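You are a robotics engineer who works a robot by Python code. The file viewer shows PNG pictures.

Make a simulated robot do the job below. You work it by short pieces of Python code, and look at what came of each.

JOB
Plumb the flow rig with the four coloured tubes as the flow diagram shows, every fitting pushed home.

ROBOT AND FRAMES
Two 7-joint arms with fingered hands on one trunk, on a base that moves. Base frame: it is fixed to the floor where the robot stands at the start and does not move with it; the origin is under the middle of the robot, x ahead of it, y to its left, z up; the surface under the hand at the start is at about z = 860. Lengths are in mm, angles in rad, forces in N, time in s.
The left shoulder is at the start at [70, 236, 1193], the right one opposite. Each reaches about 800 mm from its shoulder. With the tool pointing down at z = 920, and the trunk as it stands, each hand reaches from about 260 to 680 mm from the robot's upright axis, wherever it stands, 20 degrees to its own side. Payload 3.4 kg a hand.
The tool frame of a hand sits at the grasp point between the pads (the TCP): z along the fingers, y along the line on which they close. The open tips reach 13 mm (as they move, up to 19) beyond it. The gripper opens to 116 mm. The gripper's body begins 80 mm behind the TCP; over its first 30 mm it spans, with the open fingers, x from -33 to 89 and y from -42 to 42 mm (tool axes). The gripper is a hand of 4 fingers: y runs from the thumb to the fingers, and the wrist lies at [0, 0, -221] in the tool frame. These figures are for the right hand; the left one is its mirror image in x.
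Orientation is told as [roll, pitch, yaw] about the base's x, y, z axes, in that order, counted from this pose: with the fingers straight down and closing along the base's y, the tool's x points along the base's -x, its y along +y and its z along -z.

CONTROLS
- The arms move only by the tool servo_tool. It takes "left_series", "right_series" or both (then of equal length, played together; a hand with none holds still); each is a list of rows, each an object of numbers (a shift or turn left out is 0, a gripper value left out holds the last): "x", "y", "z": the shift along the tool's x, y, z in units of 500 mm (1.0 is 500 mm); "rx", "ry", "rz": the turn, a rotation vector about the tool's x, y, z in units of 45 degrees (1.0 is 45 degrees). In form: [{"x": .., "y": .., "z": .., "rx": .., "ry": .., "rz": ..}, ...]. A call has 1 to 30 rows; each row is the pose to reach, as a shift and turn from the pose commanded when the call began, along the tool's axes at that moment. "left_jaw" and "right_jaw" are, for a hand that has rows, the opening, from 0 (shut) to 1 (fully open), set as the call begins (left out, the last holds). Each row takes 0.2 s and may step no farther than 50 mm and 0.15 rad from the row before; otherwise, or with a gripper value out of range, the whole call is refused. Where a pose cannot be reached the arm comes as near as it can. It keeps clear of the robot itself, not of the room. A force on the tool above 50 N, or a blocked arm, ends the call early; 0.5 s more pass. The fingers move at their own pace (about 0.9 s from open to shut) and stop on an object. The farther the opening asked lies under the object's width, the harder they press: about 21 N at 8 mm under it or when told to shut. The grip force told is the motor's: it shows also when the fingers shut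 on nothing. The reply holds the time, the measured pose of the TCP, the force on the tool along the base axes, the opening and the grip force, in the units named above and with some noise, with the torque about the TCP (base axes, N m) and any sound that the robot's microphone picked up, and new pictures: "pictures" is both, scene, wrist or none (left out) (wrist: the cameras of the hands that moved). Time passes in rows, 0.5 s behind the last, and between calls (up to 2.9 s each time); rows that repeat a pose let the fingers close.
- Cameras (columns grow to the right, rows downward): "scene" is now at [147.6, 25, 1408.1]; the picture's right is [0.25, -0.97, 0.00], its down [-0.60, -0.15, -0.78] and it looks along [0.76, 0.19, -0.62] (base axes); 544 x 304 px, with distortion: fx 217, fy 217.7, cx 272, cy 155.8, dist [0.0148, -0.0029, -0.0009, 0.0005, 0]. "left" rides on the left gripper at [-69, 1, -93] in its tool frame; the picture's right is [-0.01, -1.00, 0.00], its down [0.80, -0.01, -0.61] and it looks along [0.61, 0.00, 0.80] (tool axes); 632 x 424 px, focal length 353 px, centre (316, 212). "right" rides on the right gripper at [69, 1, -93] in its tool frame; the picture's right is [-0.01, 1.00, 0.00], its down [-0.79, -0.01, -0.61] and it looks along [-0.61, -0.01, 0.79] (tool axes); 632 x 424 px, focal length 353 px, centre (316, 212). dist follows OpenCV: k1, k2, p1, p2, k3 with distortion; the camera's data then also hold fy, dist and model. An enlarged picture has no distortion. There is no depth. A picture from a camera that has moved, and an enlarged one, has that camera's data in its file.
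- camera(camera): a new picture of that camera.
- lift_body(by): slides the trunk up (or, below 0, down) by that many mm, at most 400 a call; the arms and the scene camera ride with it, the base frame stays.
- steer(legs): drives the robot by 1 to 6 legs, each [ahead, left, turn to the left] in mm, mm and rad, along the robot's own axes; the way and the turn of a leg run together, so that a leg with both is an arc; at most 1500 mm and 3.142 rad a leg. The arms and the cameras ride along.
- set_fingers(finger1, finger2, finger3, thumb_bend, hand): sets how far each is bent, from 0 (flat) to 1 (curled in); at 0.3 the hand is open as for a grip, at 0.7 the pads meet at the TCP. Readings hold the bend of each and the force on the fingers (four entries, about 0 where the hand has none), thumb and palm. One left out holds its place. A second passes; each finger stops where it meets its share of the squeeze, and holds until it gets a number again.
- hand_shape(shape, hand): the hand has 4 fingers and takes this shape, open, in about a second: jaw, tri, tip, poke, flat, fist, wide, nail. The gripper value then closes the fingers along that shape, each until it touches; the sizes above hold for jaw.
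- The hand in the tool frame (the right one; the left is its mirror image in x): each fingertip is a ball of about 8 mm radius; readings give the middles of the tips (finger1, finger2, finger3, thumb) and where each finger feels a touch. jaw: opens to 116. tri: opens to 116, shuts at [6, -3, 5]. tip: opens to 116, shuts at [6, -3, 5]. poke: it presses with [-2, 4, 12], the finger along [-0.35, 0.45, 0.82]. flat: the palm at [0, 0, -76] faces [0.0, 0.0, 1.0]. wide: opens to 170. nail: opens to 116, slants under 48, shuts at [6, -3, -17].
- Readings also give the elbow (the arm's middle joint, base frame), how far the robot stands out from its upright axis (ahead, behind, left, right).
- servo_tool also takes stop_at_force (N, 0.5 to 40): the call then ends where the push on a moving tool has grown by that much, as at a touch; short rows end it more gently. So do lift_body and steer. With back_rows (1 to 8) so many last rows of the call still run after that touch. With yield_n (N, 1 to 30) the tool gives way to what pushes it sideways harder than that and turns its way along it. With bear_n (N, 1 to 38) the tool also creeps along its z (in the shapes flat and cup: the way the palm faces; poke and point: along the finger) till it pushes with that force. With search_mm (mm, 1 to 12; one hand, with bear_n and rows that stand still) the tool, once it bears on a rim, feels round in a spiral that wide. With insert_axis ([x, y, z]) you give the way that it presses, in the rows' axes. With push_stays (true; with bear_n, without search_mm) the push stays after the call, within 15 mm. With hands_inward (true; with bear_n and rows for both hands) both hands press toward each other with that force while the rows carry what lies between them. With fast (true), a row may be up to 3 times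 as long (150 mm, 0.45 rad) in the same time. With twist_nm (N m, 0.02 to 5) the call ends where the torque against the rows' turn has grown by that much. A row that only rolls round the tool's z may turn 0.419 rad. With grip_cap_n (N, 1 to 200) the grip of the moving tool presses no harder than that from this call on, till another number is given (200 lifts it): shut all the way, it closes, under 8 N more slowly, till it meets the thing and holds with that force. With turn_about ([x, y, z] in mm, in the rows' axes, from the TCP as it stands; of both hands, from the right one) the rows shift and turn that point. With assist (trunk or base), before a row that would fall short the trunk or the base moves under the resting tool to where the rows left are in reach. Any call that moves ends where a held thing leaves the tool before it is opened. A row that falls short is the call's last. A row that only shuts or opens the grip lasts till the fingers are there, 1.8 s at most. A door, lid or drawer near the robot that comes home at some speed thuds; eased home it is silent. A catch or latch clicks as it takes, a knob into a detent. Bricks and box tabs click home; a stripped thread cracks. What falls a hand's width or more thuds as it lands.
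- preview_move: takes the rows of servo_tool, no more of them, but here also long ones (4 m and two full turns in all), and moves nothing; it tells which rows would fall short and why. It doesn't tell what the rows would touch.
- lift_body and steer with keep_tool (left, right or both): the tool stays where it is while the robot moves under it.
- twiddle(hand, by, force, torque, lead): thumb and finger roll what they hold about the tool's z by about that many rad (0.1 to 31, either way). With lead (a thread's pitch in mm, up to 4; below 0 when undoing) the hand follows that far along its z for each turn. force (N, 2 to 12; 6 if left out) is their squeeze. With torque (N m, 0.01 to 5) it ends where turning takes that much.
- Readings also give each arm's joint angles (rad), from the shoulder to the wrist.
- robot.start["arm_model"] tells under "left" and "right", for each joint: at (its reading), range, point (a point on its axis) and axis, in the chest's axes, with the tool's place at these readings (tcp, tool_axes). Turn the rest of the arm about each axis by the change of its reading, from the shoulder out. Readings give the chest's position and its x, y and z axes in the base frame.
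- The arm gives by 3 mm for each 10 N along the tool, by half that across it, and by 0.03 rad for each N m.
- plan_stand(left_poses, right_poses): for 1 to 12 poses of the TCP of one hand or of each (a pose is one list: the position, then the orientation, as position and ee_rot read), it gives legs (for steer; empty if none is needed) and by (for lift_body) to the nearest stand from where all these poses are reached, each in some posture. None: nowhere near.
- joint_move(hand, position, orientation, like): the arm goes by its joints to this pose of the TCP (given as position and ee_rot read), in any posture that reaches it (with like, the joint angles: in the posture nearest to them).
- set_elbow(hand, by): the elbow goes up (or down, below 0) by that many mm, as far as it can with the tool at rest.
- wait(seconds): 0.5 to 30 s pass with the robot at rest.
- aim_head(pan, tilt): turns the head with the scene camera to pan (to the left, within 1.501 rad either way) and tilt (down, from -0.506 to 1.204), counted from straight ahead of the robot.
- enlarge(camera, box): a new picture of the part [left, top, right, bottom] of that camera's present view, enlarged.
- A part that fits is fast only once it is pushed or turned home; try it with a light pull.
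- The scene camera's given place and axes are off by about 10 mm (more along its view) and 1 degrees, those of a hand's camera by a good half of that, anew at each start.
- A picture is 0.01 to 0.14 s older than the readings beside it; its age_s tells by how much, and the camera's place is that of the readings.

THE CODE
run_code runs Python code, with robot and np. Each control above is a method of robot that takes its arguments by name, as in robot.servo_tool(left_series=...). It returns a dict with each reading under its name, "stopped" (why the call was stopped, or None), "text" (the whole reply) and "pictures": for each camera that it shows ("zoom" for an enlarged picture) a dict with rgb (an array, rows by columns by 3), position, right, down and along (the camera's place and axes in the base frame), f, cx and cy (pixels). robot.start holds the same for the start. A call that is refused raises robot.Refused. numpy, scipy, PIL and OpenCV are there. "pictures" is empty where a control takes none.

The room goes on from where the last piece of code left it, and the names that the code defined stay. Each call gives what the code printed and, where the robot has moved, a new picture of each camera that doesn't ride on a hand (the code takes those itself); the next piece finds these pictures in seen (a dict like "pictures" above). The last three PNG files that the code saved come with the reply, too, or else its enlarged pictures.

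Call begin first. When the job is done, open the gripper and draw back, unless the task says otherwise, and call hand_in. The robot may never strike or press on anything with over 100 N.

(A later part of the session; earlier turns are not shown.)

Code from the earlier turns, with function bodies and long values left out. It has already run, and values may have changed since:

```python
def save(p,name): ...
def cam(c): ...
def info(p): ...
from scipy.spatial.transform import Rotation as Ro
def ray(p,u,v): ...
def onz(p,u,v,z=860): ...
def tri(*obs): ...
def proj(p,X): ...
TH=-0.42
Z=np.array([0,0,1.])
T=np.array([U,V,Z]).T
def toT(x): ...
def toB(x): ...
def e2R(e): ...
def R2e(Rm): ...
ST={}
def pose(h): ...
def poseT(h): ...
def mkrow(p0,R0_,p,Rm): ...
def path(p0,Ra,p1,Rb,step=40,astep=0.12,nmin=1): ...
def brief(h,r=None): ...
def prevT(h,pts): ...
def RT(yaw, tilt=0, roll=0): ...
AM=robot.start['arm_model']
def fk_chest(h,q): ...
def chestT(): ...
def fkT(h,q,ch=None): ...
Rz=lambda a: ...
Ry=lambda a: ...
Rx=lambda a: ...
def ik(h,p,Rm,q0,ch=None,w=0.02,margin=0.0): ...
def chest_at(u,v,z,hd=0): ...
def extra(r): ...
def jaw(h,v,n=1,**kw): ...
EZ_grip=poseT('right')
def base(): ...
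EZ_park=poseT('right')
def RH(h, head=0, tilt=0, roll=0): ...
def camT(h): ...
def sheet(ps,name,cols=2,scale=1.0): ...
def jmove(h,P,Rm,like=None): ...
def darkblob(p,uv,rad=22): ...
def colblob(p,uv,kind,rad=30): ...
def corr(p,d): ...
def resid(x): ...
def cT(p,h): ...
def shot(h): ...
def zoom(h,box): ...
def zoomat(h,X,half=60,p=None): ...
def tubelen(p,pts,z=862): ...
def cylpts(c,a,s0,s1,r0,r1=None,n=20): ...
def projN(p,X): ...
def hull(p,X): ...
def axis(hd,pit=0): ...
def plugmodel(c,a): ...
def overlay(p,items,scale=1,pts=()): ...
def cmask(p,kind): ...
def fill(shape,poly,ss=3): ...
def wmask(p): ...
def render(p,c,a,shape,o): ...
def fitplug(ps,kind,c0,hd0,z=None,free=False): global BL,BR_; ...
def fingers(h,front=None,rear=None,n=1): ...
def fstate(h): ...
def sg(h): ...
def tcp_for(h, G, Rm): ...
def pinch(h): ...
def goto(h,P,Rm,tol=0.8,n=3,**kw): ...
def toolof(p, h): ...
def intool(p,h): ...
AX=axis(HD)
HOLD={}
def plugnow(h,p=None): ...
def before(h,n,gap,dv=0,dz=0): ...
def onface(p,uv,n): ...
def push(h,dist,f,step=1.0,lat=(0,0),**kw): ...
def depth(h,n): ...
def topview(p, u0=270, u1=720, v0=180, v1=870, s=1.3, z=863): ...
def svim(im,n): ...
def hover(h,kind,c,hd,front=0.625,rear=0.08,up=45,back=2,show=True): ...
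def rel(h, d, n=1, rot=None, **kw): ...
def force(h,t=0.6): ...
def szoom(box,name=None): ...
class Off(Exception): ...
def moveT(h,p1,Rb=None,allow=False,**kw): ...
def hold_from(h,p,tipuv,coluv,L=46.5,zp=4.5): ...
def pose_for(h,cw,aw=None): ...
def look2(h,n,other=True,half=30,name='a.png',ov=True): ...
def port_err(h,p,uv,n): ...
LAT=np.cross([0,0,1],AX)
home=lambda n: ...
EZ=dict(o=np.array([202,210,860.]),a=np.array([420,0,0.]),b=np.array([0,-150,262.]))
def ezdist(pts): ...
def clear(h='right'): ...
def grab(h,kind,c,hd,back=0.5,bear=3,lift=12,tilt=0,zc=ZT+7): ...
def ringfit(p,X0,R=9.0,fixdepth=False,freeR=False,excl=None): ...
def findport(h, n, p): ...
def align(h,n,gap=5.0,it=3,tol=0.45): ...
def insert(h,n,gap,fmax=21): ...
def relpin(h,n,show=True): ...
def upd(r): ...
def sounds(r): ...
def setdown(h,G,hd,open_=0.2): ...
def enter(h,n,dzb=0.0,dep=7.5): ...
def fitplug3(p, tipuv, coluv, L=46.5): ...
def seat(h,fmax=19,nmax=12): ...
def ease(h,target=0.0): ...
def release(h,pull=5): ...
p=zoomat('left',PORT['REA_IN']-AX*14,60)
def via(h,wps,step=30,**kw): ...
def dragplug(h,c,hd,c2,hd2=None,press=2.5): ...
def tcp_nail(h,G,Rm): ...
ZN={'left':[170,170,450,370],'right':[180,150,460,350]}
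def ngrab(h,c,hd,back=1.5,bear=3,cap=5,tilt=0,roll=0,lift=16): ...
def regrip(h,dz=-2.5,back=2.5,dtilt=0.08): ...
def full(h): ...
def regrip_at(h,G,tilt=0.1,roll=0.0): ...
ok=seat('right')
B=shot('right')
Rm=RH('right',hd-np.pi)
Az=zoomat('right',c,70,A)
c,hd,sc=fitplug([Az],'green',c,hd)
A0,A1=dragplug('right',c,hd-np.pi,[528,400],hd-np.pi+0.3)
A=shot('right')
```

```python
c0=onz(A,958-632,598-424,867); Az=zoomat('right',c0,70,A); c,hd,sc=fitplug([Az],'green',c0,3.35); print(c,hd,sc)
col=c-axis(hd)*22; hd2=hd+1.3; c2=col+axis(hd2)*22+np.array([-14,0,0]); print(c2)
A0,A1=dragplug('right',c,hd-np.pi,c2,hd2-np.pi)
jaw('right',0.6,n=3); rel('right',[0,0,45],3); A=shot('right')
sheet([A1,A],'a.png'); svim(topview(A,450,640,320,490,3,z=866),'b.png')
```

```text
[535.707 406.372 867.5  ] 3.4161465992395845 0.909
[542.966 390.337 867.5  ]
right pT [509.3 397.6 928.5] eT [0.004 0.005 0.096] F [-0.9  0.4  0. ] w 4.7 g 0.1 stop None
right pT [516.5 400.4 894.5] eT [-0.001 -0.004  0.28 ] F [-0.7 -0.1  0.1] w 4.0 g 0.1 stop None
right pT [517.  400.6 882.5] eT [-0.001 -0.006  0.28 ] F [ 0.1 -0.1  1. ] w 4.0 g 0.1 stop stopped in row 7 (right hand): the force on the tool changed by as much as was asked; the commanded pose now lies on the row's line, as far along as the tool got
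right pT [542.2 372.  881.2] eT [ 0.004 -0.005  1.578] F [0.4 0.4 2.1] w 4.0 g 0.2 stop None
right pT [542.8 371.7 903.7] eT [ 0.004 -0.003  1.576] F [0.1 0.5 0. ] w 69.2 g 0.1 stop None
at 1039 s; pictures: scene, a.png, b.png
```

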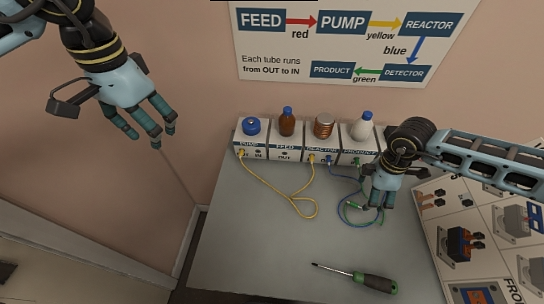

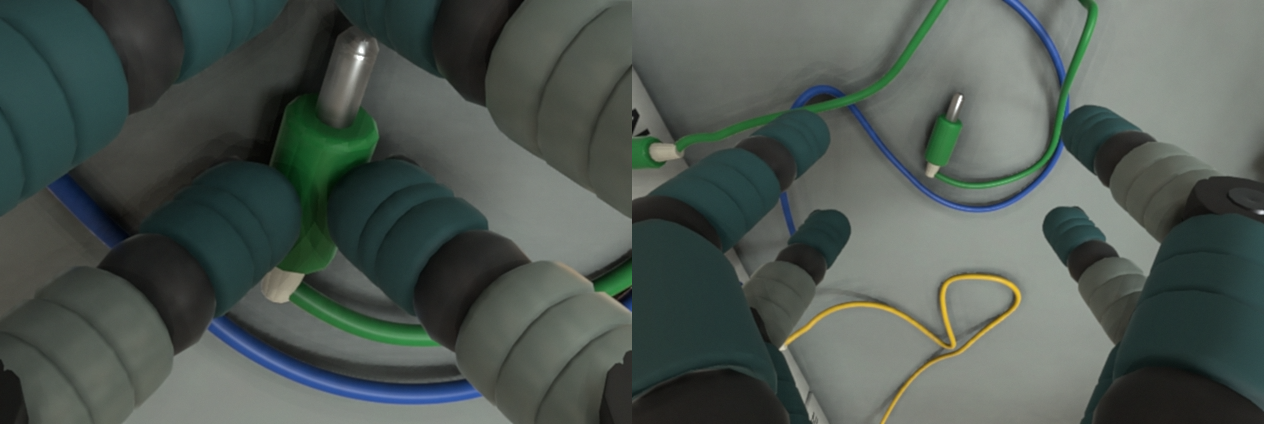

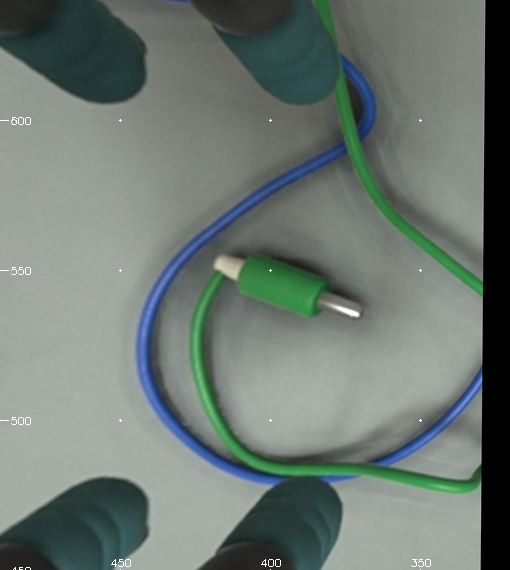

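```python
c,hd,sc=fitplug([zoomat('right',[545,396,867],70,A)],'green',[545,396],4.37); print(c,hd,sc)
jaw('right',0.19,n=3)
G3=grab('right','green',c,hd-np.pi,back=0,bear=4,lift=20,tilt=-0.08)
sheet(list(G3)[1:],'a.png')
if min(ST['right_finger forces'][1:3])>2:
    R2=RH('right',0.3+np.pi,-0.08)
    via('right',[(tcp_for('right',[560,430,900],RH('right',2.3,-0.08)),RH('right',2.3,-0.08)),(tcp_for('right',[585,478,882],R2),R2)],step=8)
    print(ST['right_finger forces'],ST['right_joint angles'])
    r=rel('right',[0,0,-12],6,stop_at_force=2.0); brief('right',r)
    jaw('right',0.22,n=3); rel('right',[0,0,45],3)
```

```text
[544.582 393.826 867.5  ] 4.358877720193045 0.888
right pT [541.7 374.5 949.6] eT [ 0.004 -0.003  1.576] F [ 0.  -0.5 -0.1] w 22.5 g 0.1 stop None
right pT [538.  376.7 883.7] eT [0.001 0.08  1.217] F [-0.5 -0.3 -0.1] w 22.3 g 0.1 stop None
right pT [537.3 376.5 875.8] eT [0.003 0.08  1.219] F [-0.6 -0.1 -0.1] w 22.3 g 0.0 stop stopped in row 5 (right hand): the force on the tool changed by as much as was asked; the commanded pose now lies on the row's line, as far along as the tool got
right pT [536.6 377.6 875.8] eT [0.    0.081 1.219] F [-1.   0.6  3.6] w 1.4 g 21.3 stop None
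[[19.0, 6.8, 4.0], [-18.9, 11.3, 4.7], [-19.4, -12.4, 3.9], [18.4, -3.0, 3.1]] [0.0, 18.6, 17.5, 0.1, 0.1, 0.1]
right pT [536.7 378.2 894.5] eT [0.002 0.08  1.218] F [ 0.5 -0.2  0.2] w 1.3 g 21.3 stop None
[[19.0, 6.8, 4.0], [-19.4, 10.3, 4.2], [-19.4, -12.4, 3.9], [18.4, -3.0, 3.1]] [0.0, 16.7, 16.7, 0.1, 0.0, 0.0]
right pT [604.8 483.7 888.6] eT [ 0.002  0.079 -2.846] F [0.2 0.1 0. ] w 1.3 g 20.9 stop None
[0.0, 16.2, 16.5, 0.0, 0.1, 0.1] [1.393, 0.501, -1.887, 1.422, -1.737, 1.089, -0.867]
right pT [603.7 481.9 877.3] eT [ 0.     0.079 -2.846] F [ 0.4  1.  -0.7] w 0.1 g 5.2 stop None
right pT [603.7 482.5 876.8] eT [ 0.002  0.079 -2.846] F [-0.3  0.2  0.5] w 25.7 g 0.1 stop None
at 1059 s; pictures: scene, a.png
```

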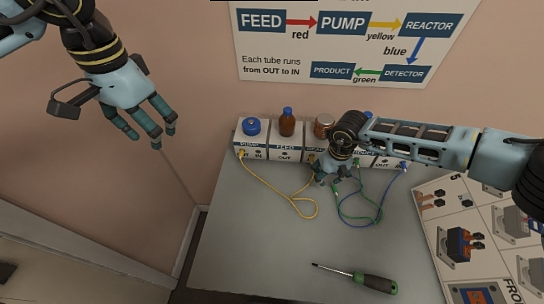

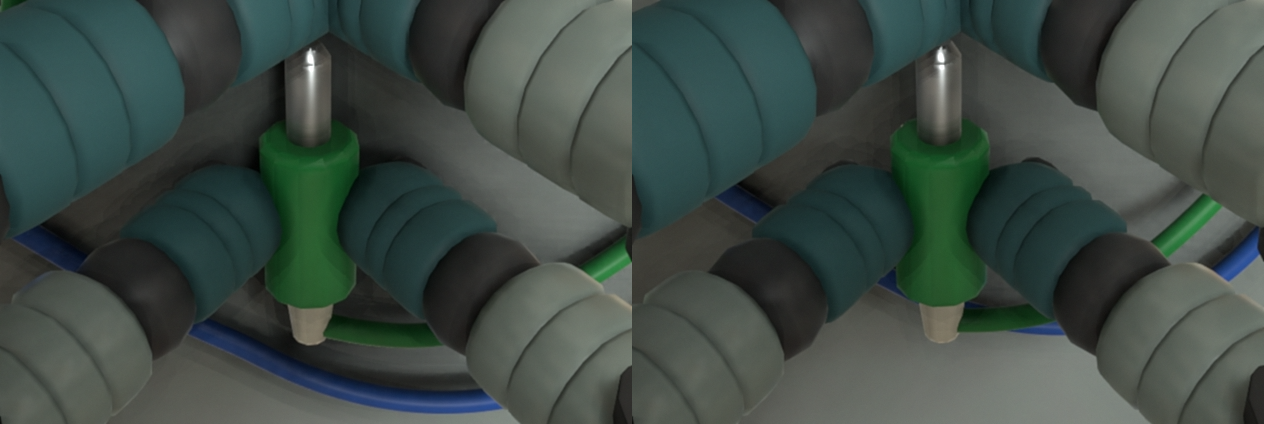

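```python
moveT('right',[540,470,1000],RH('right',3.4,0))
moveT('right',[520,460,1000],RH('right',1.8,0))
moveT('right',[540,465,980],RH('right',0.25,0),jaw=0.9,hold=1); print(ST['right_joint angles'])
B=shot('right'); svim(topview(B,480,700,360,580,3,z=866),'b.png')
```

```text
right pT [540.  467.7 999.2] eT [-0.002  0.006 -2.88 ] F [-0.5 -1.   0.3] w 25.8 g 0.1 stop None
right pT [ 519.5  460.4 1001. ] eT [ 0.004 -0.002  1.801] F [ 0.2  0.1 -0.1] w 25.8 g 0.1 stop None
right pT [541.5 464.8 980. ] eT [-0.002  0.007  0.248] F [-0.3 -0.7  0.1] w 103.6 g 0.1 stop None
[1.534, 0.714, -1.806, 1.803, -1.658, 1.328, 2.431]
at 1067 s; pictures: scene, b.png
```

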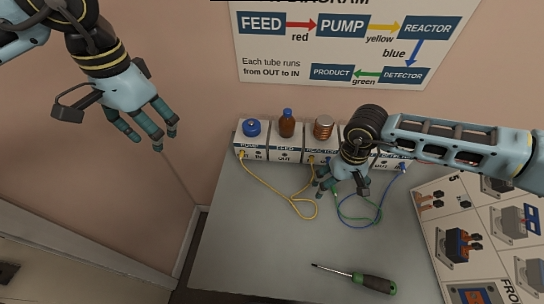

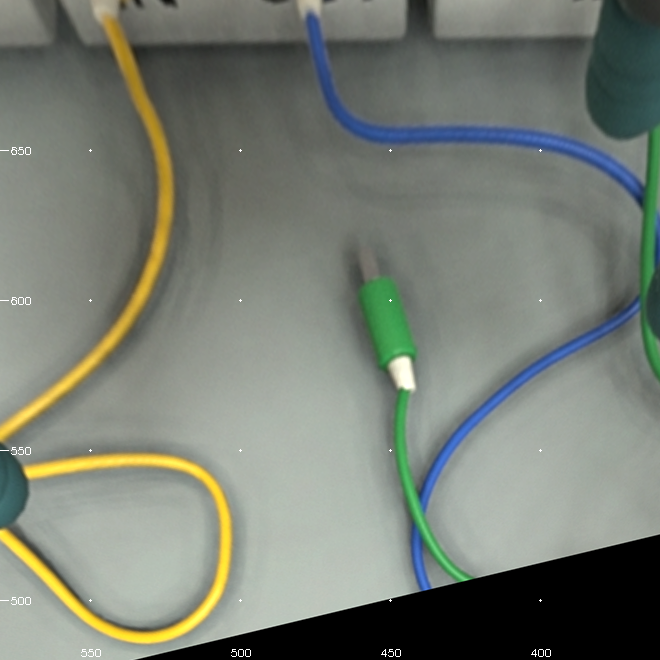

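```python
ROLL=0.0
def pose_for(h,cw,aw=None):
    aw=AX if aw is None else aw
    ct,at=HOLD[h]; at=at/np.linalg.norm(at); Rn=RH(h,np.arctan2(aw[1],aw[0]),0,ROLL)
    an=Rn@at; v=np.cross(an,aw); s=np.linalg.norm(v)
    Rm=(Ro.from_rotvec(v/s*np.arcsin(s)).as_matrix() if s>1e-6 else np.eye(3))@Rn
    return cw-Rm@ct,Rm
c,hd,sc=fitplug([B],'green',[593,451],0.27)
upd(robot.hand_shape(shape='nail',hand='right')); jaw('right',0.19,n=6)
c,hd=hover('right','green',c,hd,front=None,up=15,show=False)
G3=ngrab('right',c,hd,back=1.0,tilt=-0.11,cap=6)
sheet(list(G3)+[shot('right')],'a.png')
```

```text
right pT [541.5 464.7 980.1] eT [-0.002  0.004  0.25 ] F [-0.9  0.1  0.8] w 21.9 g 0.1 stop None
right pT [568.8 445.9 888.7] eT [-0.001  0.005  0.327] F [ 0.1 -0.9  0.1] w 21.9 g 0.0 stop None
plug [590.098 451.542 867.5  ] 0.304 0.858 [1.379, 0.628, -1.881, 1.539, -1.728, 1.15, 2.218]
right pT [569.8 445.1 874.7] eT [0.002 0.107 0.305] F [ 0.4 -0.   0. ] w 21.9 g 0.1 stop None
right pT [569.4 445.5 861.3] eT [-0.     0.107  0.307] F [-0.4  0.2 -0.1] w 21.9 g 0.0 stop None
right pT [570.2 443.6 853.7] eT [-0.     0.106  0.305] F [ 0.5 -0.8  0.5] w 21.9 g 0.1 stop stopped in row 6 (right hand): the force on the tool changed by as much as was asked; the commanded pose now lies on the row's line, as far along as the tool got
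right pT [570.2 444.3 853.3] eT [0.003 0.103 0.304] F [-1.5 -0.7  4.1] w 0.8 g 5.9 stop None
[[19.9, 8.7, -15.4], [-18.5, 12.2, -17.7], [-19.1, -12.3, -18.1], [19.2, -6.9, -15.9]] [0.1, 7.7, 7.5, 0.1, 0.0, 0.0]
right pT [570.  444.1 869.9] eT [0.003 0.105 0.306] F [-0.2  0.1 -0.2] w 0.7 g 6.0 stop None
[[19.9, 8.7, -15.4], [-18.7, 12.1, -17.2], [-18.8, -11.2, -16.7], [19.2, -6.9, -15.9]] [0.0, 5.5, 5.6, 0.1, 0.1, 0.0]
at 1080 s; pictures: scene, a.png
```

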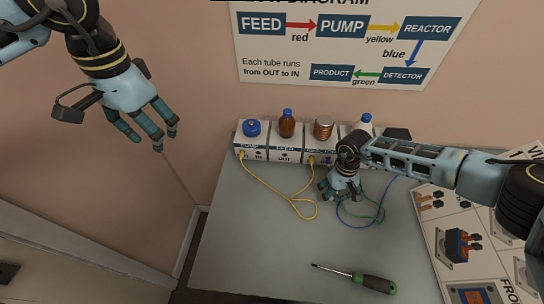

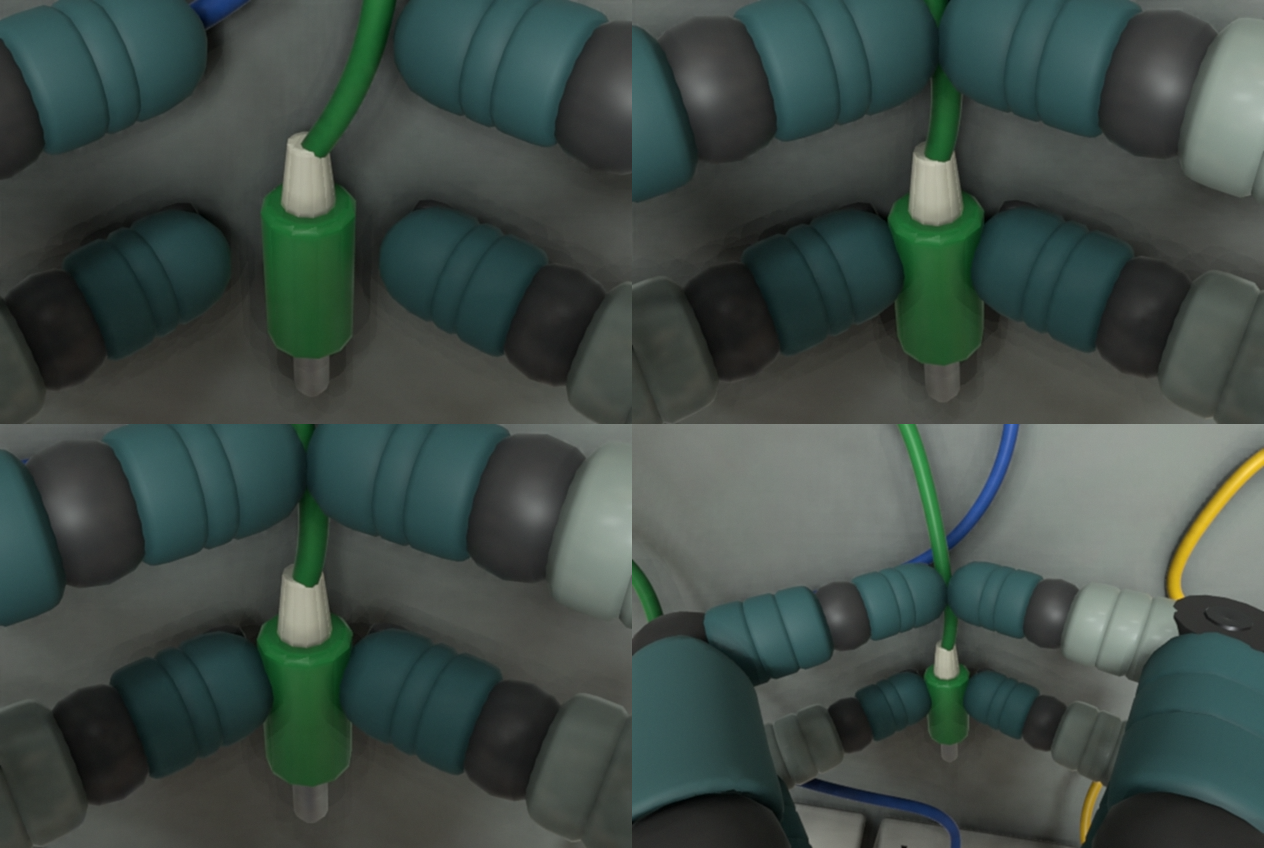

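```python
for zp in (-17,-16,-15): print(zp,hold_from('right',G3[2],(311,384),(303,151),zp=zp))
HOLD['right']=hold_from('right',G3[2],(311,384),(303,151),zp=-16.2)
ROLL=-0.13
via('right',[([560,430,925],RH('right',0.2,-0.1)),([565,310,925],RH('right',0.05,-0.1,ROLL)),before('right','DET_OUT',25)],step=13)
moveT('right',*before('right','DET_OUT',9),step=6,hold=1,stop_at_force=3); print(ST['right_joint angles'],ST['right_finger forces'],clear())
Zp=zoom('right',ZN['right']); sheet([Zp,overlay(Zp,[plugnow('right',Zp)])],'a.png')
```

```text
-17 (array([-19.139,  -0.77 , -17.013]), array([-0.996,  0.012, -0.09 ]))
-16 (array([-20.072,  -0.785, -16.11 ]), array([-0.995,  0.012, -0.102]))
-15 (array([-20.983,  -0.8  , -15.229]), array([-0.993,  0.013, -0.115]))
right pT [620.9 289.  891.8] eT [-0.139  0.099 -0.001] F [0.1 0.7 0. ] w 0.7 g 6.3 stop None
right pT [639.5 287.9 889.5] eT [-0.13   0.093 -0.001] F [-0.1 -0.   0.3] w 0.7 g 6.2 stop None
[1.365, 0.616, -1.855, 0.995, -1.58, 1.274, 1.986] [0.1, 5.5, 5.4, 0.0, 0.0, 0.0] 211
at 1086 s; pictures: scene, a.png
```

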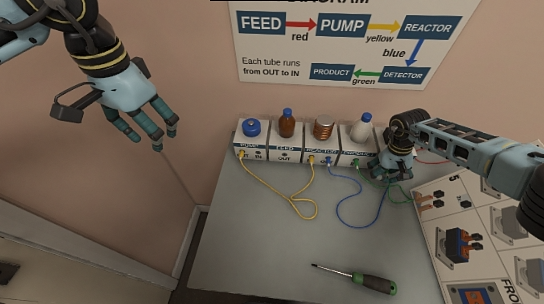

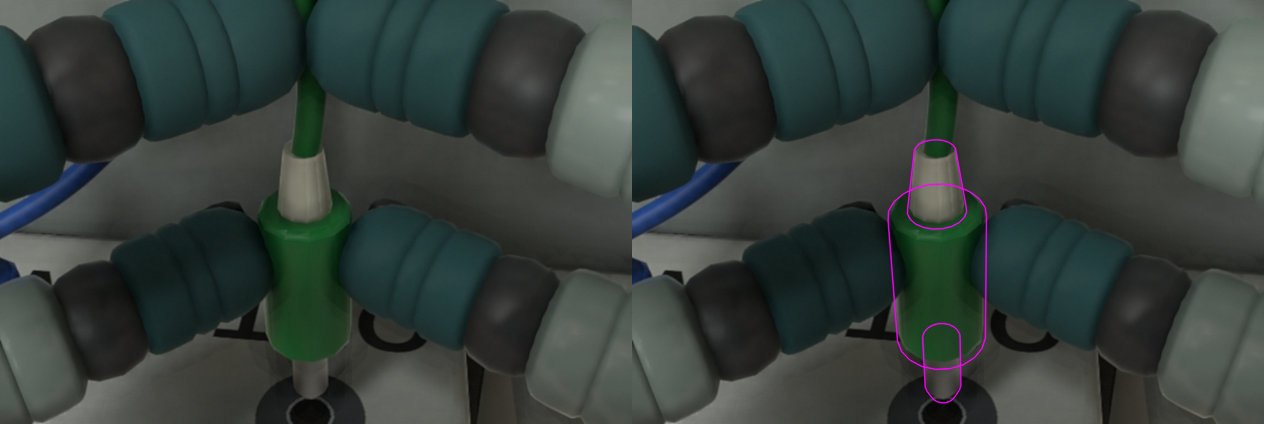

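```python
r=upd(robot.servo_tool(right_series=[dict(z=0)]*3,right_jaw=0.0,grip_cap_n=12)); print(ST['right_finger forces'])
ok=enter('right','DET_OUT',dzb=0.6); print(ok)
```

```text
[0.0, 9.8, 9.9, 0.1, 0.1, 0.1]
  port from pin [ 6.62 -0.19 -0.36] 53 53
  port from pin [ 3.71 -0.3   0.03] 53 53
  in 6.3 [-6.399  1.085  0.5  ] [10.3, 10.3] None
True
at 1092 s; pictures: scene, a.png
```

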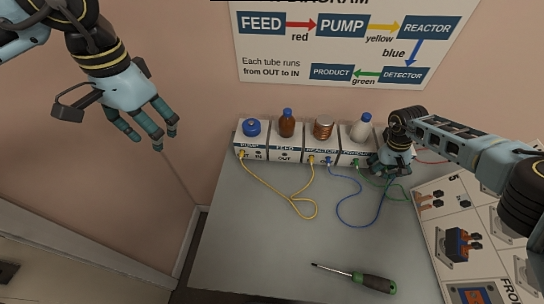

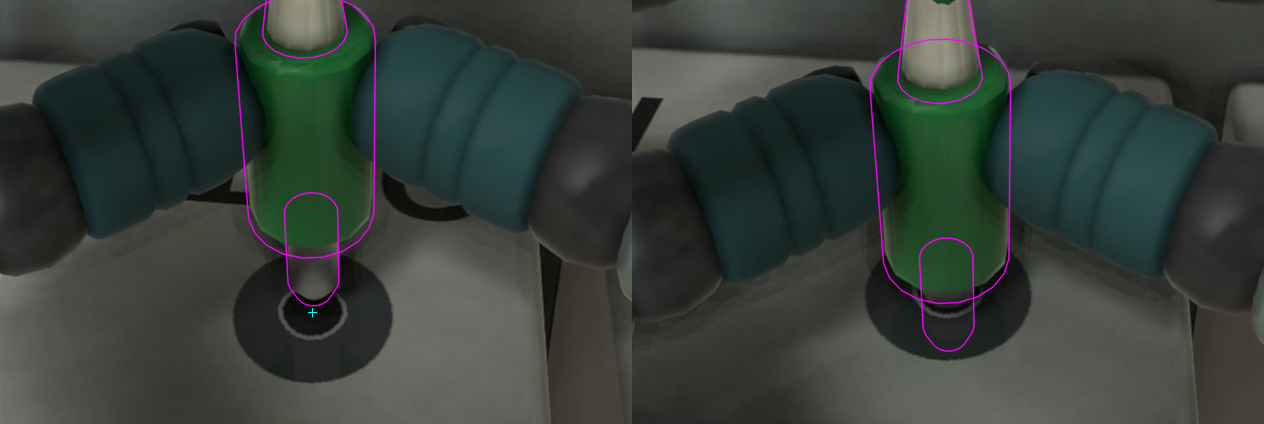

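```python
upd(robot.servo_tool(right_series=[dict(z=0)],grip_cap_n=200))
A0,A1=regrip('right',dz=-2.0,back=2.0,dtilt=0.17)
ok=seat('right'); print(ok)
sheet([A0,A1,zoom('right',ZN['right'])],'a.png',cols=3,scale=0.75)
```

```text
eased [1.  0.1 1. ] [652.9 287.3 890.9]
right pT [653.  287.5 890.8] eT [-0.13   0.093 -0.001] F [0.1 0.2 0.9] w 21.6 g 0.0 stop None
right pT [654.2 288.5 885.6] eT [-0.125 -0.074 -0.   ] F [-0.3 -0.3  1.3] w 2.0 g 21.3 stop None
[[18.9, 8.9, -18.1], [-18.7, 10.8, -18.3], [-19.4, -13.3, -18.6], [19.1, -7.2, -17.5]] [0.0, 18.2, 18.1, 0.0, 0.1, 0.0]
  +-0.1 [-5.1  1.  -0.4] [18.7, 18.2] 
  +3.4 [-8.4 -1.1  0.1] [18.4, 18.8] 
  +3.9 [-11.   -1.    0.4] [18.5, 18.9] 
  +5.4 [-9.8 -1.8 -0.5] [18.4, 19.2] 
  ** heard: snap
  +6.5 [-10.1   0.5  -1. ] [18.6, 19.0] 
  +6.7 [-11.9  -0.4   0.1] [18.7, 19.0] 
  +7.0 [-16.   -1.   -0.2] [18.6, 19.2] 
True
at 1113 s; pictures: scene, a.png
```

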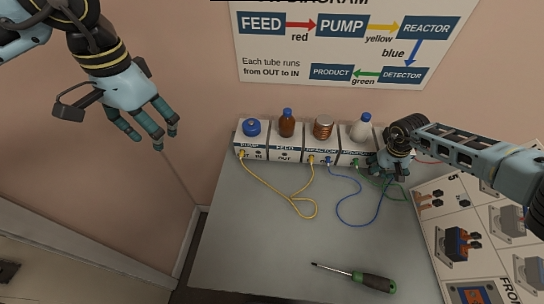

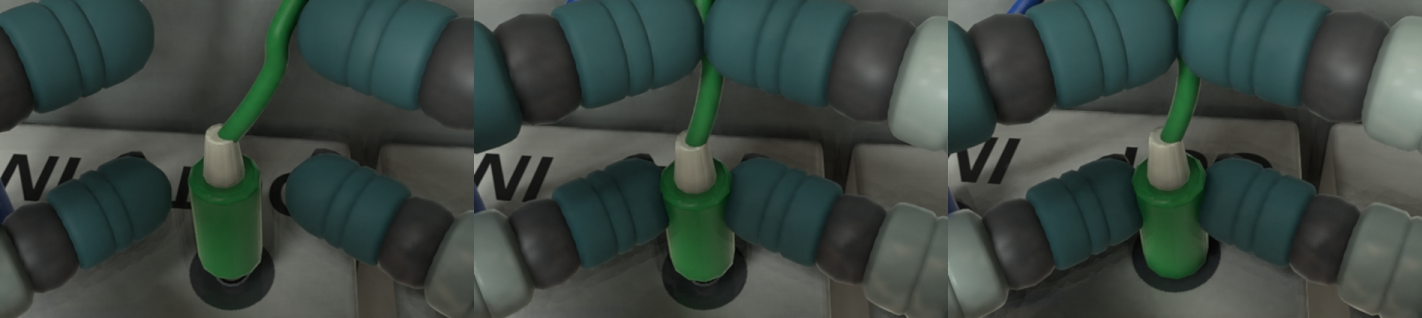

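```python
release('right',pull=4); ROLL=0.0
moveT('right',[600,310,1020],RH('right',0.0))
upd(robot.hand_shape(shape='wide',hand='right'))
moveT('right',[580,300,1250],RH('right',0.0))
r=upd(robot.steer(legs=[[10,-150,0]])); base(); brief('right'); brief('left')
moveT('right',[680,120,1200],RH('right',0.0,0.1),hold=1,allow=True); print(clear(),ST['right_joint angles'])
B=shot('right'); svim(B['rgb'][::-1,::-1],'a.png'); svim(topview(B,560,880,-150,330,2,z=863),'b.png')
```

```text
eased [ 0.9  0.4 -0.3] [660.9 289.5 884.4]
  eased [ 3.3  1.4 -0.4] [660.6 289.6 884.5]
  eased [ 0.6 -0.2 -0.7] [660.9 289.5 884.5]
right pT [661.3 289.6 884.7] eT [-0.124 -0.073 -0.001] F [1.  0.7 0. ] w 26.0 g 0.2 stop None
right pT [652.1 288.5 925. ] eT [-0.124 -0.073 -0.003] F [-0.7  0.5 -0.2] w 25.9 g 0.0 stop None
right pT [ 601.2  309.4 1019.2] eT [-0.    -0.008 -0.003] F [0.  0.4 0. ] w 25.9 g 0.1 stop None
right pT [ 581.2  301.  1254.8] eT [ 0.003 -0.003  0.006] F [-0.3  0.4  0.3] w 168.6 g 0.1 stop None
base [ 97.5 456. ] 0.006 chest z 1290.1
right pT [ 590.4  153.5 1254.4] eT [0.002 0.001 0.005] F [-0.6 -0.7  0. ] w 168.6 g 0.0 stop None
left pT [ 488.2  713.2 1199.8] eT [0.001 0.001 2.839] F [ 0.8 -0.7  0.1] w 35.2 g 0.0 stop None
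right pT [ 680.4  120.5 1199.3] eT [ 0.003 -0.099  0.   ] F [ 0.6 -0.3 -0.3] w 168.6 g 0.0 stop None
213 [1.871, 0.813, -1.635, 1.152, -1.478, 1.698, 1.916]
at 1131 s; pictures: scene, a.png, b.png
```

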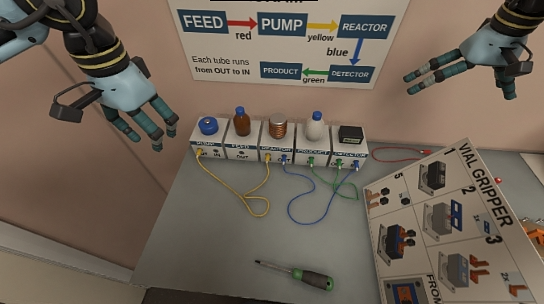

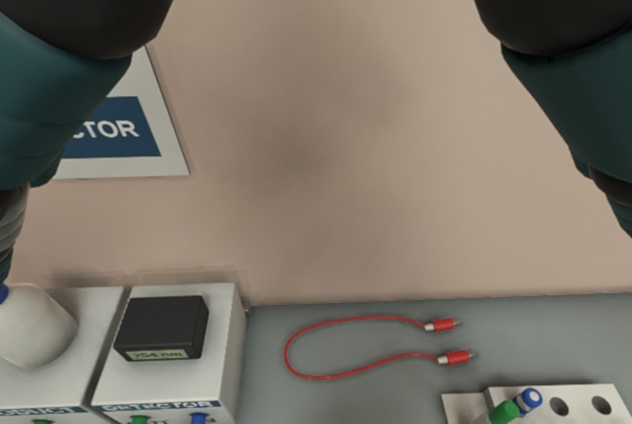

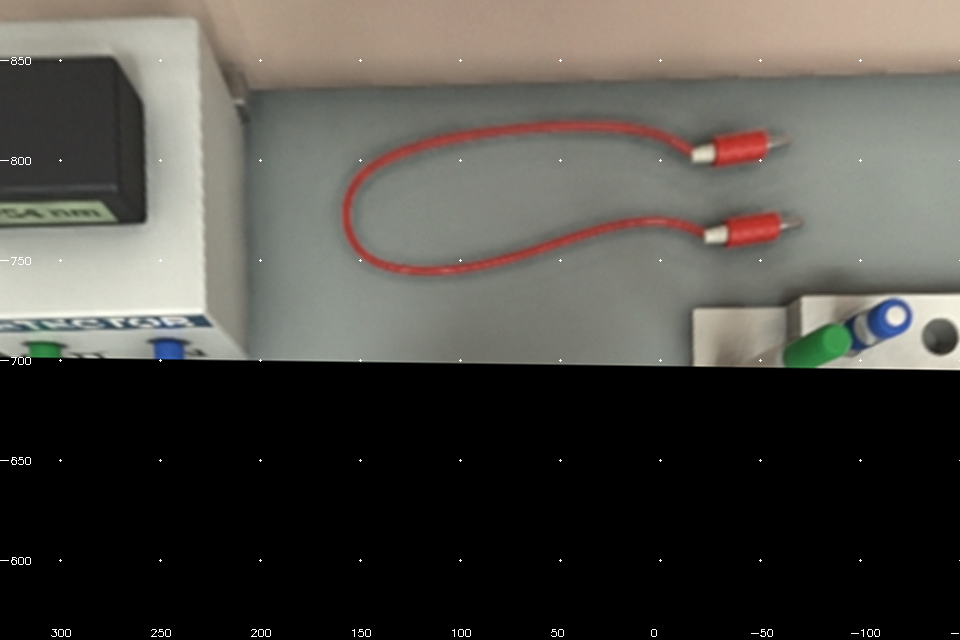

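```python
Rm=RH('right',1.57); P=tcp_nail('right',[747,133,869],Rm)
q0=np.array(ST['right_joint angles']); q0[6]-=1.5; q0[0]=1.4; q0[1]=0.5
for bu in (130,160,190):
  for bv in (400,460):
    for bz in (1230,1290):
        q,e,ea,pts=ik('right',P,Rm,q0,chest_at(bu,bv,bz),w=0.01); print(bu,bv,bz,np.round(q,2),round(e,1),ezdist(pts),np.round(pts[3]))
moveT('right',[600,250,1230],RH('right',0.6))
moveT('left',[520,650,1150],RT(2.0),jaw=1.0)
moveT('left',[560,620,1050],RT(0.35,0.55),allow=True,hold=1); print(ST['left_joint angles'])
L=shot('left'); svim(L['rgb'][::-1,::-1],'a.png')
```

```text
130 400 1230 [ 1.31  0.35 -1.63  0.5  -1.56  1.28  0.16] 0.0 34 [ 455.   97. 1159.]
130 400 1290 [ 1.2   0.19 -1.65  0.2  -1.51  1.16  0.01] 8.8 54 [ 452.  140. 1188.]
130 460 1230 [ 1.3   0.3  -1.62  0.21 -1.5   1.28 -0.09] 1.2 59 [ 457.  171. 1156.]
130 460 1290 [ 1.19  0.29 -1.61  0.2  -1.5   1.15 -0.09] 14.3 63 [ 449.  173. 1189.]
160 400 1230 [ 1.31  0.56 -1.64  0.9  -1.62  1.27  0.35] 0.0 12 [ 465.   41. 1164.]
160 400 1290 [ 1.2   0.43 -1.65  0.65 -1.59  1.16  0.24] 0.0 34 [ 470.   75. 1194.]
160 460 1230 [ 1.3   0.62 -1.63  0.81 -1.58  1.26  0.19] 0.0 32 [ 457.   87. 1165.]
160 460 1290 [ 1.19  0.45 -1.63  0.5  -1.54  1.16  0.05] 0.0 54 [ 467.  129. 1192.]
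190 400 1230 [ 1.3   0.7  -1.64  1.15 -1.66  1.26  0.47] 0.0 0 [ 477.    9. 1167.]
190 400 1290 [ 1.2   0.6  -1.67  0.97 -1.66  1.15  0.4 ] 0.0 19 [ 482.   32. 1200.]
190 460 1230 [ 1.29  0.77 -1.64  1.07 -1.62  1.25  0.31] 0.0 19 [ 465.   52. 1170.]
190 460 1290 [ 1.19  0.67 -1.65  0.88 -1.61  1.14  0.24] 0.0 37 [ 473.   77. 1201.]
right pT [ 600.6  247.1 1228.4] eT [-0.008 -0.002  0.6  ] F [ 1.   0.2 -0.4] w 168.5 g 0.1 stop None
left pT [ 520.4  649.4 1151.1] eT [ 0.001 -0.005  1.999] F [-1.   0.1 -0.6] w 116.0 g 0.2 stop None
left pT [ 559.7  620.4 1051.3] eT [-0.006  0.554  0.343] F [-0.2  0.2  0.3] w 116.0 g 0.1 stop None
[1.391, 0.576, -1.442, 1.237, -1.248, 1.834, -0.517]
at 1138 s; pictures: scene, a.png
```

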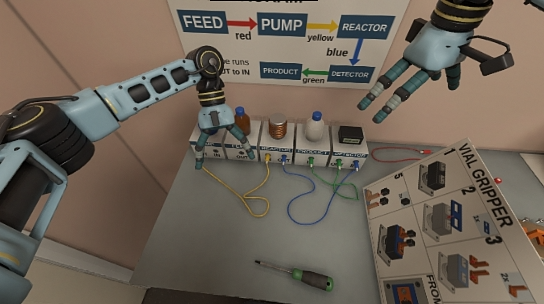

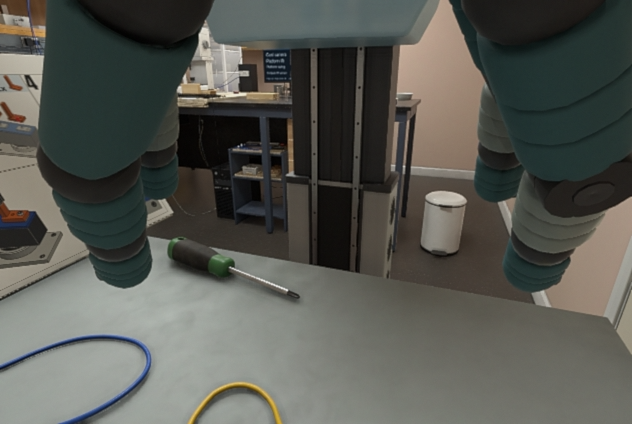

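```python
Rm=RH('left',1.57); P=tcp_nail('left',[747,133,869],Rm)
for bu,bv,th in ((150,350,-0.55),(170,350,-0.6),(190,350,-0.6),(170,330,-0.7),(190,380,-0.8)):
    q,e,ea,pts=ik('left',P,Rm,[1.4,0.2,-1.8,1.0,-1.6,1.2,-2.2],chest_at(bu,bv,1270,th),w=0.01); print(bu,bv,th,np.round(q,2),round(e,1),ezdist(pts),np.round(pts[3]))
moveT('left',[480,750,1150],RT(0.5))
r=upd(robot.steer(legs=[[-300,-40,0]])); base()
r=upd(robot.aim_head(pan=0,tilt=0.95)); S6=r['pictures']['scene']
z=szoom([100,130,480,304],'a.png')
```

```text
150 350 -0.55 [ 1.24 -0.1  -1.71  0.2  -1.54  1.18 -2.27] 21.2 106 [ 518.  335. 1180.]
170 350 -0.6 [ 1.23 -0.07 -1.73  0.2  -1.51  1.21 -2.25] 4.2 108 [ 541.  322. 1177.]
190 350 -0.6 [ 1.26  0.06 -1.77  0.51 -1.54  1.2  -2.07] 0.0 118 [ 586.  349. 1182.]
170 330 -0.7 [ 1.3   0.38 -1.8   0.84 -1.54  1.16 -1.96] 0.0 123 [ 615.  361. 1193.]
190 380 -0.8 [ 1.3   0.4  -1.8   0.86 -1.54  1.16 -1.86] 0.0 125 [ 640.  372. 1194.]
left pT [ 479.   748.8 1148.8] eT [-0.003 -0.009  0.5  ] F [-0.9  0.4  0.8] w 116.0 g 0.1 stop None
base [-203.   423.1] 0.005 chest z 1296.2
at 1143 s; pictures: scene, a.png
```

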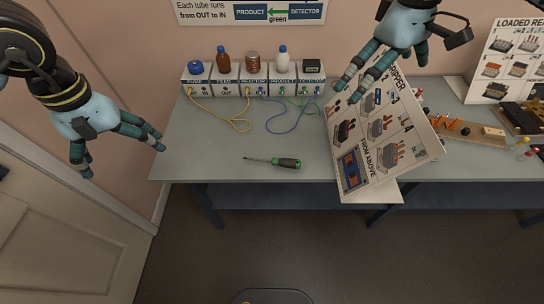

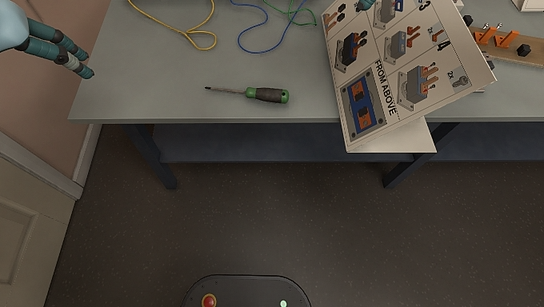

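```python
for n,uv in dict(footL=(172,188),footR=(387,187),footL2=(166,188)).items(): print(n,toT(onz(z,*uv,0)))
for zz in (100,150,200,250,300): print(zz,toT(onz(z,170,163,zz)),toT(onz(z,380,161,zz)))
for zz in (150,200,250): print('base',zz,toT(onz(z,250,275,zz)),toT(onz(z,183,305,zz)),toT(onz(z,310,300,zz)))
print(toT(onz(z,70,120,860)),toT(onz(z,330,118,860)))
moveT('left',[150,640,1000],RH('left',-0.3,0.0),allow=True)
print(ST['left_joint angles'])
```

```text
footL [395.693 771.056   0.   ]
footR [ 402.025 -242.665    0.   ]
footL2 [395.647 799.305   0.   ]
100 [479.012 772.579 100.   ] [ 490.253 -196.721  100.   ]
150 [459.31  759.797 150.   ] [ 470.146 -174.528  150.   ]
200 [439.608 747.015 200.   ] [ 450.038 -152.335  200.   ]
250 [419.907 734.233 250.   ] [ 429.931 -130.142  250.   ]
300 [400.205 721.451 300.   ] [ 409.823 -107.949  300.   ]
base 150 [ 33.701 406.595 150.   ] [-56.233 640.297 150.   ] [-41.208 196.342 150.   ]
base 200 [ 29.931 407.034 200.   ] [-56.636 631.988 200.   ] [-42.174 204.652 200.   ]
base 250 [ 26.161 407.474 250.   ] [-57.04 623.68 250.  ] [-43.139 212.962 250.   ]
[280.8   819.569 860.   ] [286.992 229.368 860.   ]
left pT [148.5 638.3 999. ] eT [0.005 0.    2.843] F [ 0.9 -0.  -0.7] w 116.0 g 0.0 stop None
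[1.285, 1.192, -1.539, 2.297, -1.805, 1.461, 2.384]
at 1148 s; pictures: scene
```

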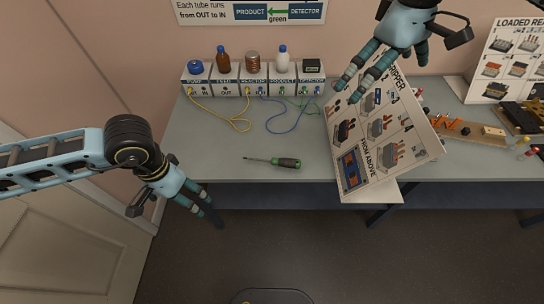

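```python
upd(robot.hand_shape(shape='wide',hand='left'))
moveT('left',[120,640,800],RH('left',-0.3,0.1),allow=True,hold=1)
L=shot('left'); svim(L['rgb'],'a.png')
zT=dict(z)
for k in('position','right','down','along'): zT[k]=T.T@np.array(z[k])
for zz in (100,150,200,250,300): print(zz,proj(L,onz(zT,170,163,zz)),proj(L,onz(zT,270,162,zz)))
moveT('left',[150,700,1150],RH('left',-0.3,0.0))
```

```text
left pT [121.8 641.3 801.4] eT [-0.003  0.098  2.841] F [-0.   0.3 -0.2] w 169.7 g 0.1 stop None
100 [410.502 106.4  ] [235.281 154.293]
150 [408.185 110.283] [229.929 158.68 ]
200 [405.577 114.653] [223.933 163.596]
250 [402.621 119.607] [217.168 169.142]
300 [399.242 125.27 ] [209.478 175.446]
left pT [ 147.   700.9 1147.2] eT [0.001 0.005 2.842] F [ 0.5  0.3 -0.4] w 169.7 g 0.0 stop None
at 1153 s; pictures: scene, a.png
```

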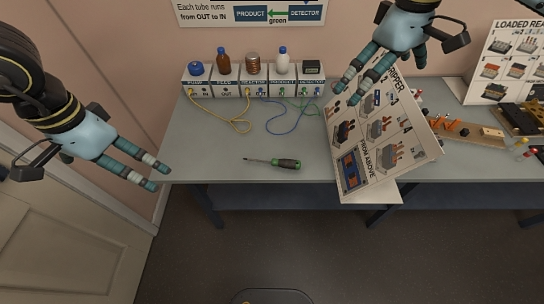

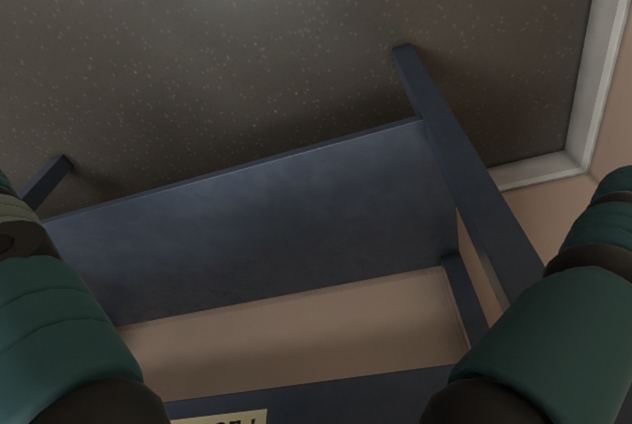

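```python
def drive_to(u,v,th,**kw):
    b=base(); h0=ST['robot x, y, heading'][2]-TH; legs=[]
    if abs(th-h0)>0.02: legs.append([0,0,float(th-h0)])
    else: th=h0
    d=Rz(-th)@np.array([u-b[0],v-b[1],0]); legs.append([float(d[0]),float(d[1]),0])
    r=upd(robot.steer(legs=legs,**kw)); print(r['stopped']); base(); return r
upd(robot.hand_shape(shape='nail',hand='left')); jaw('left',0.17,n=5)
moveT('left',[150,720,1230],RH('left',-0.3,0.0))
upd(robot.hand_shape(shape='jaw',hand='right')); jaw('right',0.3)
moveT('right',[220,180,1330],RH('right',0.6,0.1))
drive_to(-100,340,-0.8)
r=drive_to(115,300,-0.8); brief('left'); brief('right')
upd(robot.aim_head(pan=0.45,tilt=0.85))
Rm=RH('left',1.57); P=tcp_nail('left',[747,133,869],Rm)
q,e,ea,pts=ik('left',P,Rm,[1.4,0.2,-1.8,1.0,-1.6,1.2,-2.2],w=0.01); print(np.round(q,2),round(e,1),ezdist(pts),np.round(pts[3]),ST['left_joint angles'])
```

```text
left pT [ 147.1  700.8 1147.4] eT [0.001 0.003 2.842] F [ 0.4 -1.1  0.2] w 19.6 g 0.0 stop None
left pT [ 151.9  720.2 1231.6] eT [0.003 0.005 2.842] F [ 0.5 -0.6  0.3] w 19.7 g 0.0 stop None
right pT [ 301.9  204.5 1227.8] eT [-0.004 -0.001  0.596] F [ 0.2 -0.1  0. ] w 33.1 g 0.0 stop None
right pT [ 221.9  180.6 1333.4] eT [-0.005 -0.1    0.603] F [ 1.2 -0.1 -0.6] w 33.8 g 0.0 stop None
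base [-203.1  423.1] 0.005 chest z 1300.2
None
base [-98.6 332.8] -0.807 chest z 1300.8
base [-98.6 332.8] -0.807 chest z 1300.8
None
base [113.3 302. ] -0.803 chest z 1300.4
left pT [ 575.7  257.  1233.2] eT [-0.002  0.001  2.035] F [-0.7  0.   0.2] w 19.7 g 0.0 stop None
right pT [ 233.2 -167.3 1333.5] eT [-0.004 -0.098 -0.206] F [ 0.1 -1.2 -0.6] w 33.8 g 0.0 stop None
[ 1.22  0.53 -1.76  0.71 -1.49  1.1  -2.15] 0.0 116 [ 576.  326. 1209.] [1.614, 1.325, -1.077, 2.142, -1.253, 2.007, 2.161]
at 1170 s; pictures: scene
```

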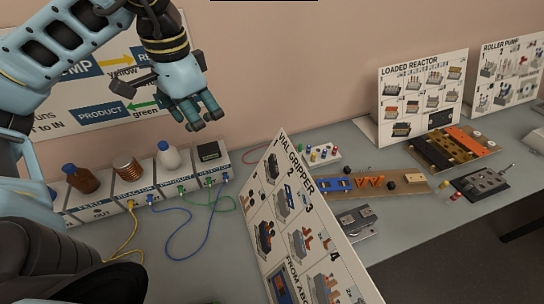

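```python
base(); print(poseT('left'), ST['left_joint angles'], chestT())
print(AM['left']['range'])
p=shot('scene'); save(p,'s.png'); q=shot('left'); save(q,'l.png')
print(EZ, EZ_grip, EZ_park)
```

```text
base [113.3 302. ] -0.803 chest z 1300.8
(array([ 576.14,  256.85, 1232.  ]), array([[ 0.448, -0.894,  0.002],
       [-0.894, -0.448,  0.001],
       [ 0.   , -0.002, -1.   ]])) [1.614, 1.325, -1.077, 2.142, -1.253, 2.007, 2.161] (array([ 116.058,  300.983, 1300.8  ]), array([[ 0.694,  0.72 ,  0.002],
       [-0.72 ,  0.694, -0.001],
       [-0.002, -0.   ,  1.   ]]))
[[-1.15192, 2.96706], [-0.40143, 2.56563], [-2.56563, 2.56563], [0.03491, 2.51327], [-2.86234, 2.86234], [-2.00713, 2.00713], [-3.00197, 3.00197]]
Traceback (most recent call last):
  File "code145", line 3, in <module>
    p=shot('scene'); save(p,'s.png'); q=shot('left'); save(q,'l.png')
  File "code34", line 9, in shot
    def shot(h): return cT(robot.camera(camera=h)['pictures'][h],h)
                        ~~^^^^^^^^^^^^^^^^^^^^^^^^^^^^^^^^^^^^^^^^^
  File "code34", line 6, in cT
    q=corr(p,CAL[h])
             ~~~^^^
KeyError: 'scene'
at 1170 s; pictures: none, as the robot has not moved
```

```python
p=robot.camera(camera='scene')['pictures']['scene']; save(p,'s.png'); q=shot('left'); save(q,'l.png')
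print(EZ, EZ_grip, EZ_park)
```

```text
{'o': array([202., 210., 860.]), 'a': array([420.,   0.,   0.]), 'b': array([   0., -150.,  262.])} (array([ 596.134,  244.204, 1084.1  ]), array([[-0.062, -0.937, -0.343],
       [-0.998,  0.057,  0.025],
       [-0.004,  0.344, -0.939]])) (array([ 412.463,   81.138, 1085.8  ]), array([[-1.   ,  0.002,  0.004],
       [ 0.003,  0.942,  0.334],
       [-0.003,  0.334, -0.942]]))
at 1170 s; pictures: s.png, l.png
```

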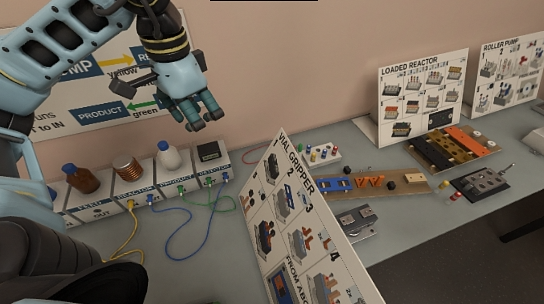

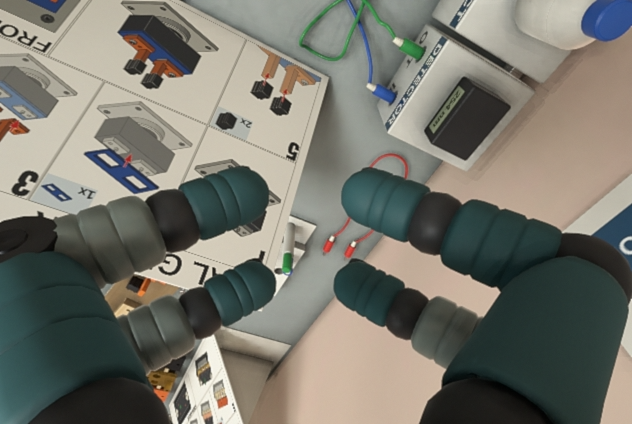

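```python
h='left'
q=np.array(ST['left_joint angles'])
wps=[((600,260,1170),-1.57),((620,260,1130),-2.3),((640,250,1130),-3.14),((660,220,1130),-3.9),((690,180,1120),-4.71),((747,114,1060),-4.71),((747,114,950),-4.71),((747,114,855),-4.71)]
for P,hd in wps:
    q,e,ea,pts=ik(h,np.array(P,float),RH(h,hd),q)
    print(P,hd,np.round(q,2),round(e,1),round(ea,3),ezdist(pts),np.round(pts[3]))
r=prevT(h,[(P,RH(h,hd)) for P,hd in wps])
```

```text
(600, 260, 1170) -1.57 [ 1.48  1.42 -1.17  2.16 -1.4   1.84  1.57] 0.0 0.0 335 [ 572.  551. 1306.]
(620, 260, 1130) -2.3 [ 1.41  1.44 -1.23  2.13 -1.49  1.73  0.77] 0.0 0.0 304 [ 569.  556. 1300.]
(640, 250, 1130) -3.14 [ 1.4   1.39 -1.23  2.04 -1.52  1.74 -0.12] 0.0 0.0 298 [ 576.  543. 1298.]
(660, 220, 1130) -3.9 [ 1.42  1.26 -1.24  1.89 -1.56  1.76 -0.9 ] 0.0 0.0 282 [ 590.  511. 1293.]
(690, 180, 1120) -4.71 [ 1.43  1.09 -1.28  1.67 -1.62  1.75 -1.77] 0.0 0.0 259 [ 602.  467. 1289.]
(747, 114, 1060) -4.71 [ 1.4   0.78 -1.35  1.17 -1.72  1.62 -1.96] 0.0 0.0 209 [ 604.  383. 1271.]
(747, 114, 950) -4.71 [ 1.23  0.71 -1.4   1.05 -1.77  1.39 -2.01] 0.0 0.0 145 [ 594.  371. 1230.]
(747, 114, 855) -4.71 [ 1.09  0.54 -1.42  0.73 -1.77  1.2  -2.14] 0.0 0.0 116 [ 571.  335. 1191.]
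left hand would fall short: row 5, 6, 7, 8 (row 5: joint 6, 7 at its end (1 is at the shoulder); short by 13.0 mm and 1.466 rad; another posture of the arm reaches the last pose; with assist the robot looks for a place from which the rows are in reach)
left fingertips at the last pose, as now bent (base frame): [[737.0, -226.0, 872.0], [752.0, -191.0, 872.0], [719.0, -176.0, 872.0], [704.0, -211.0, 872.0]]
at 1170 s; pictures: scene
```

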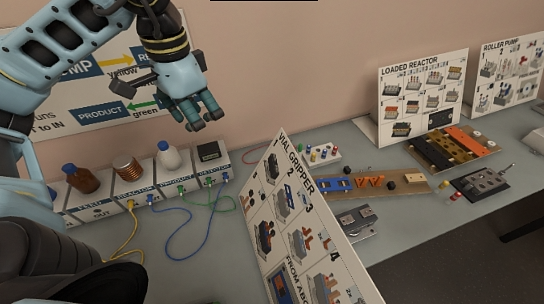

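```python
for P,hd in wps[:5]:
    r=moveT(h,P,RH(h,hd),step=30,astep=0.14); print(ST['left_joint angles'],clear('left'))
A=shot(h); save(A,'l.png')
```

```text
left pT [ 601.1  260.8 1170.8] eT [0.001 0.    1.572] F [0.  0.9 0. ] w 19.7 g 0.1 stop None
[1.459, 1.421, -1.134, 2.166, -1.396, 1.848, 1.571] 338
left pT [ 618.1  259.  1130.4] eT [0.002 0.001 0.842] F [-0.7 -0.1 -0.7] w 19.7 g 0.1 stop None
[1.349, 1.438, -1.164, 2.136, -1.494, 1.744, 0.773] 305
left pT [ 641.1  250.9 1128.7] eT [0.    0.002 0.003] F [-0.1  0.3 -0.7] w 19.7 g 0.1 stop None
[1.321, 1.382, -1.136, 2.035, -1.527, 1.761, -0.119] 299
left pT [ 660.4  219.3 1130.6] eT [ 0.001  0.    -0.757] F [ 0.3 -0.1 -0.1] w 19.7 g 0.0 stop None
[1.323, 1.246, -1.121, 1.897, -1.578, 1.798, -0.894] 284
left pT [ 689.   179.1 1121.3] eT [ 0.001 -0.004 -1.577] F [-0.3  0.3  0. ] w 19.7 g 0.0 stop None
[1.333, 1.082, -1.141, 1.689, -1.66, 1.794, -1.77] 259
at 1178 s; pictures: scene, l.png
```

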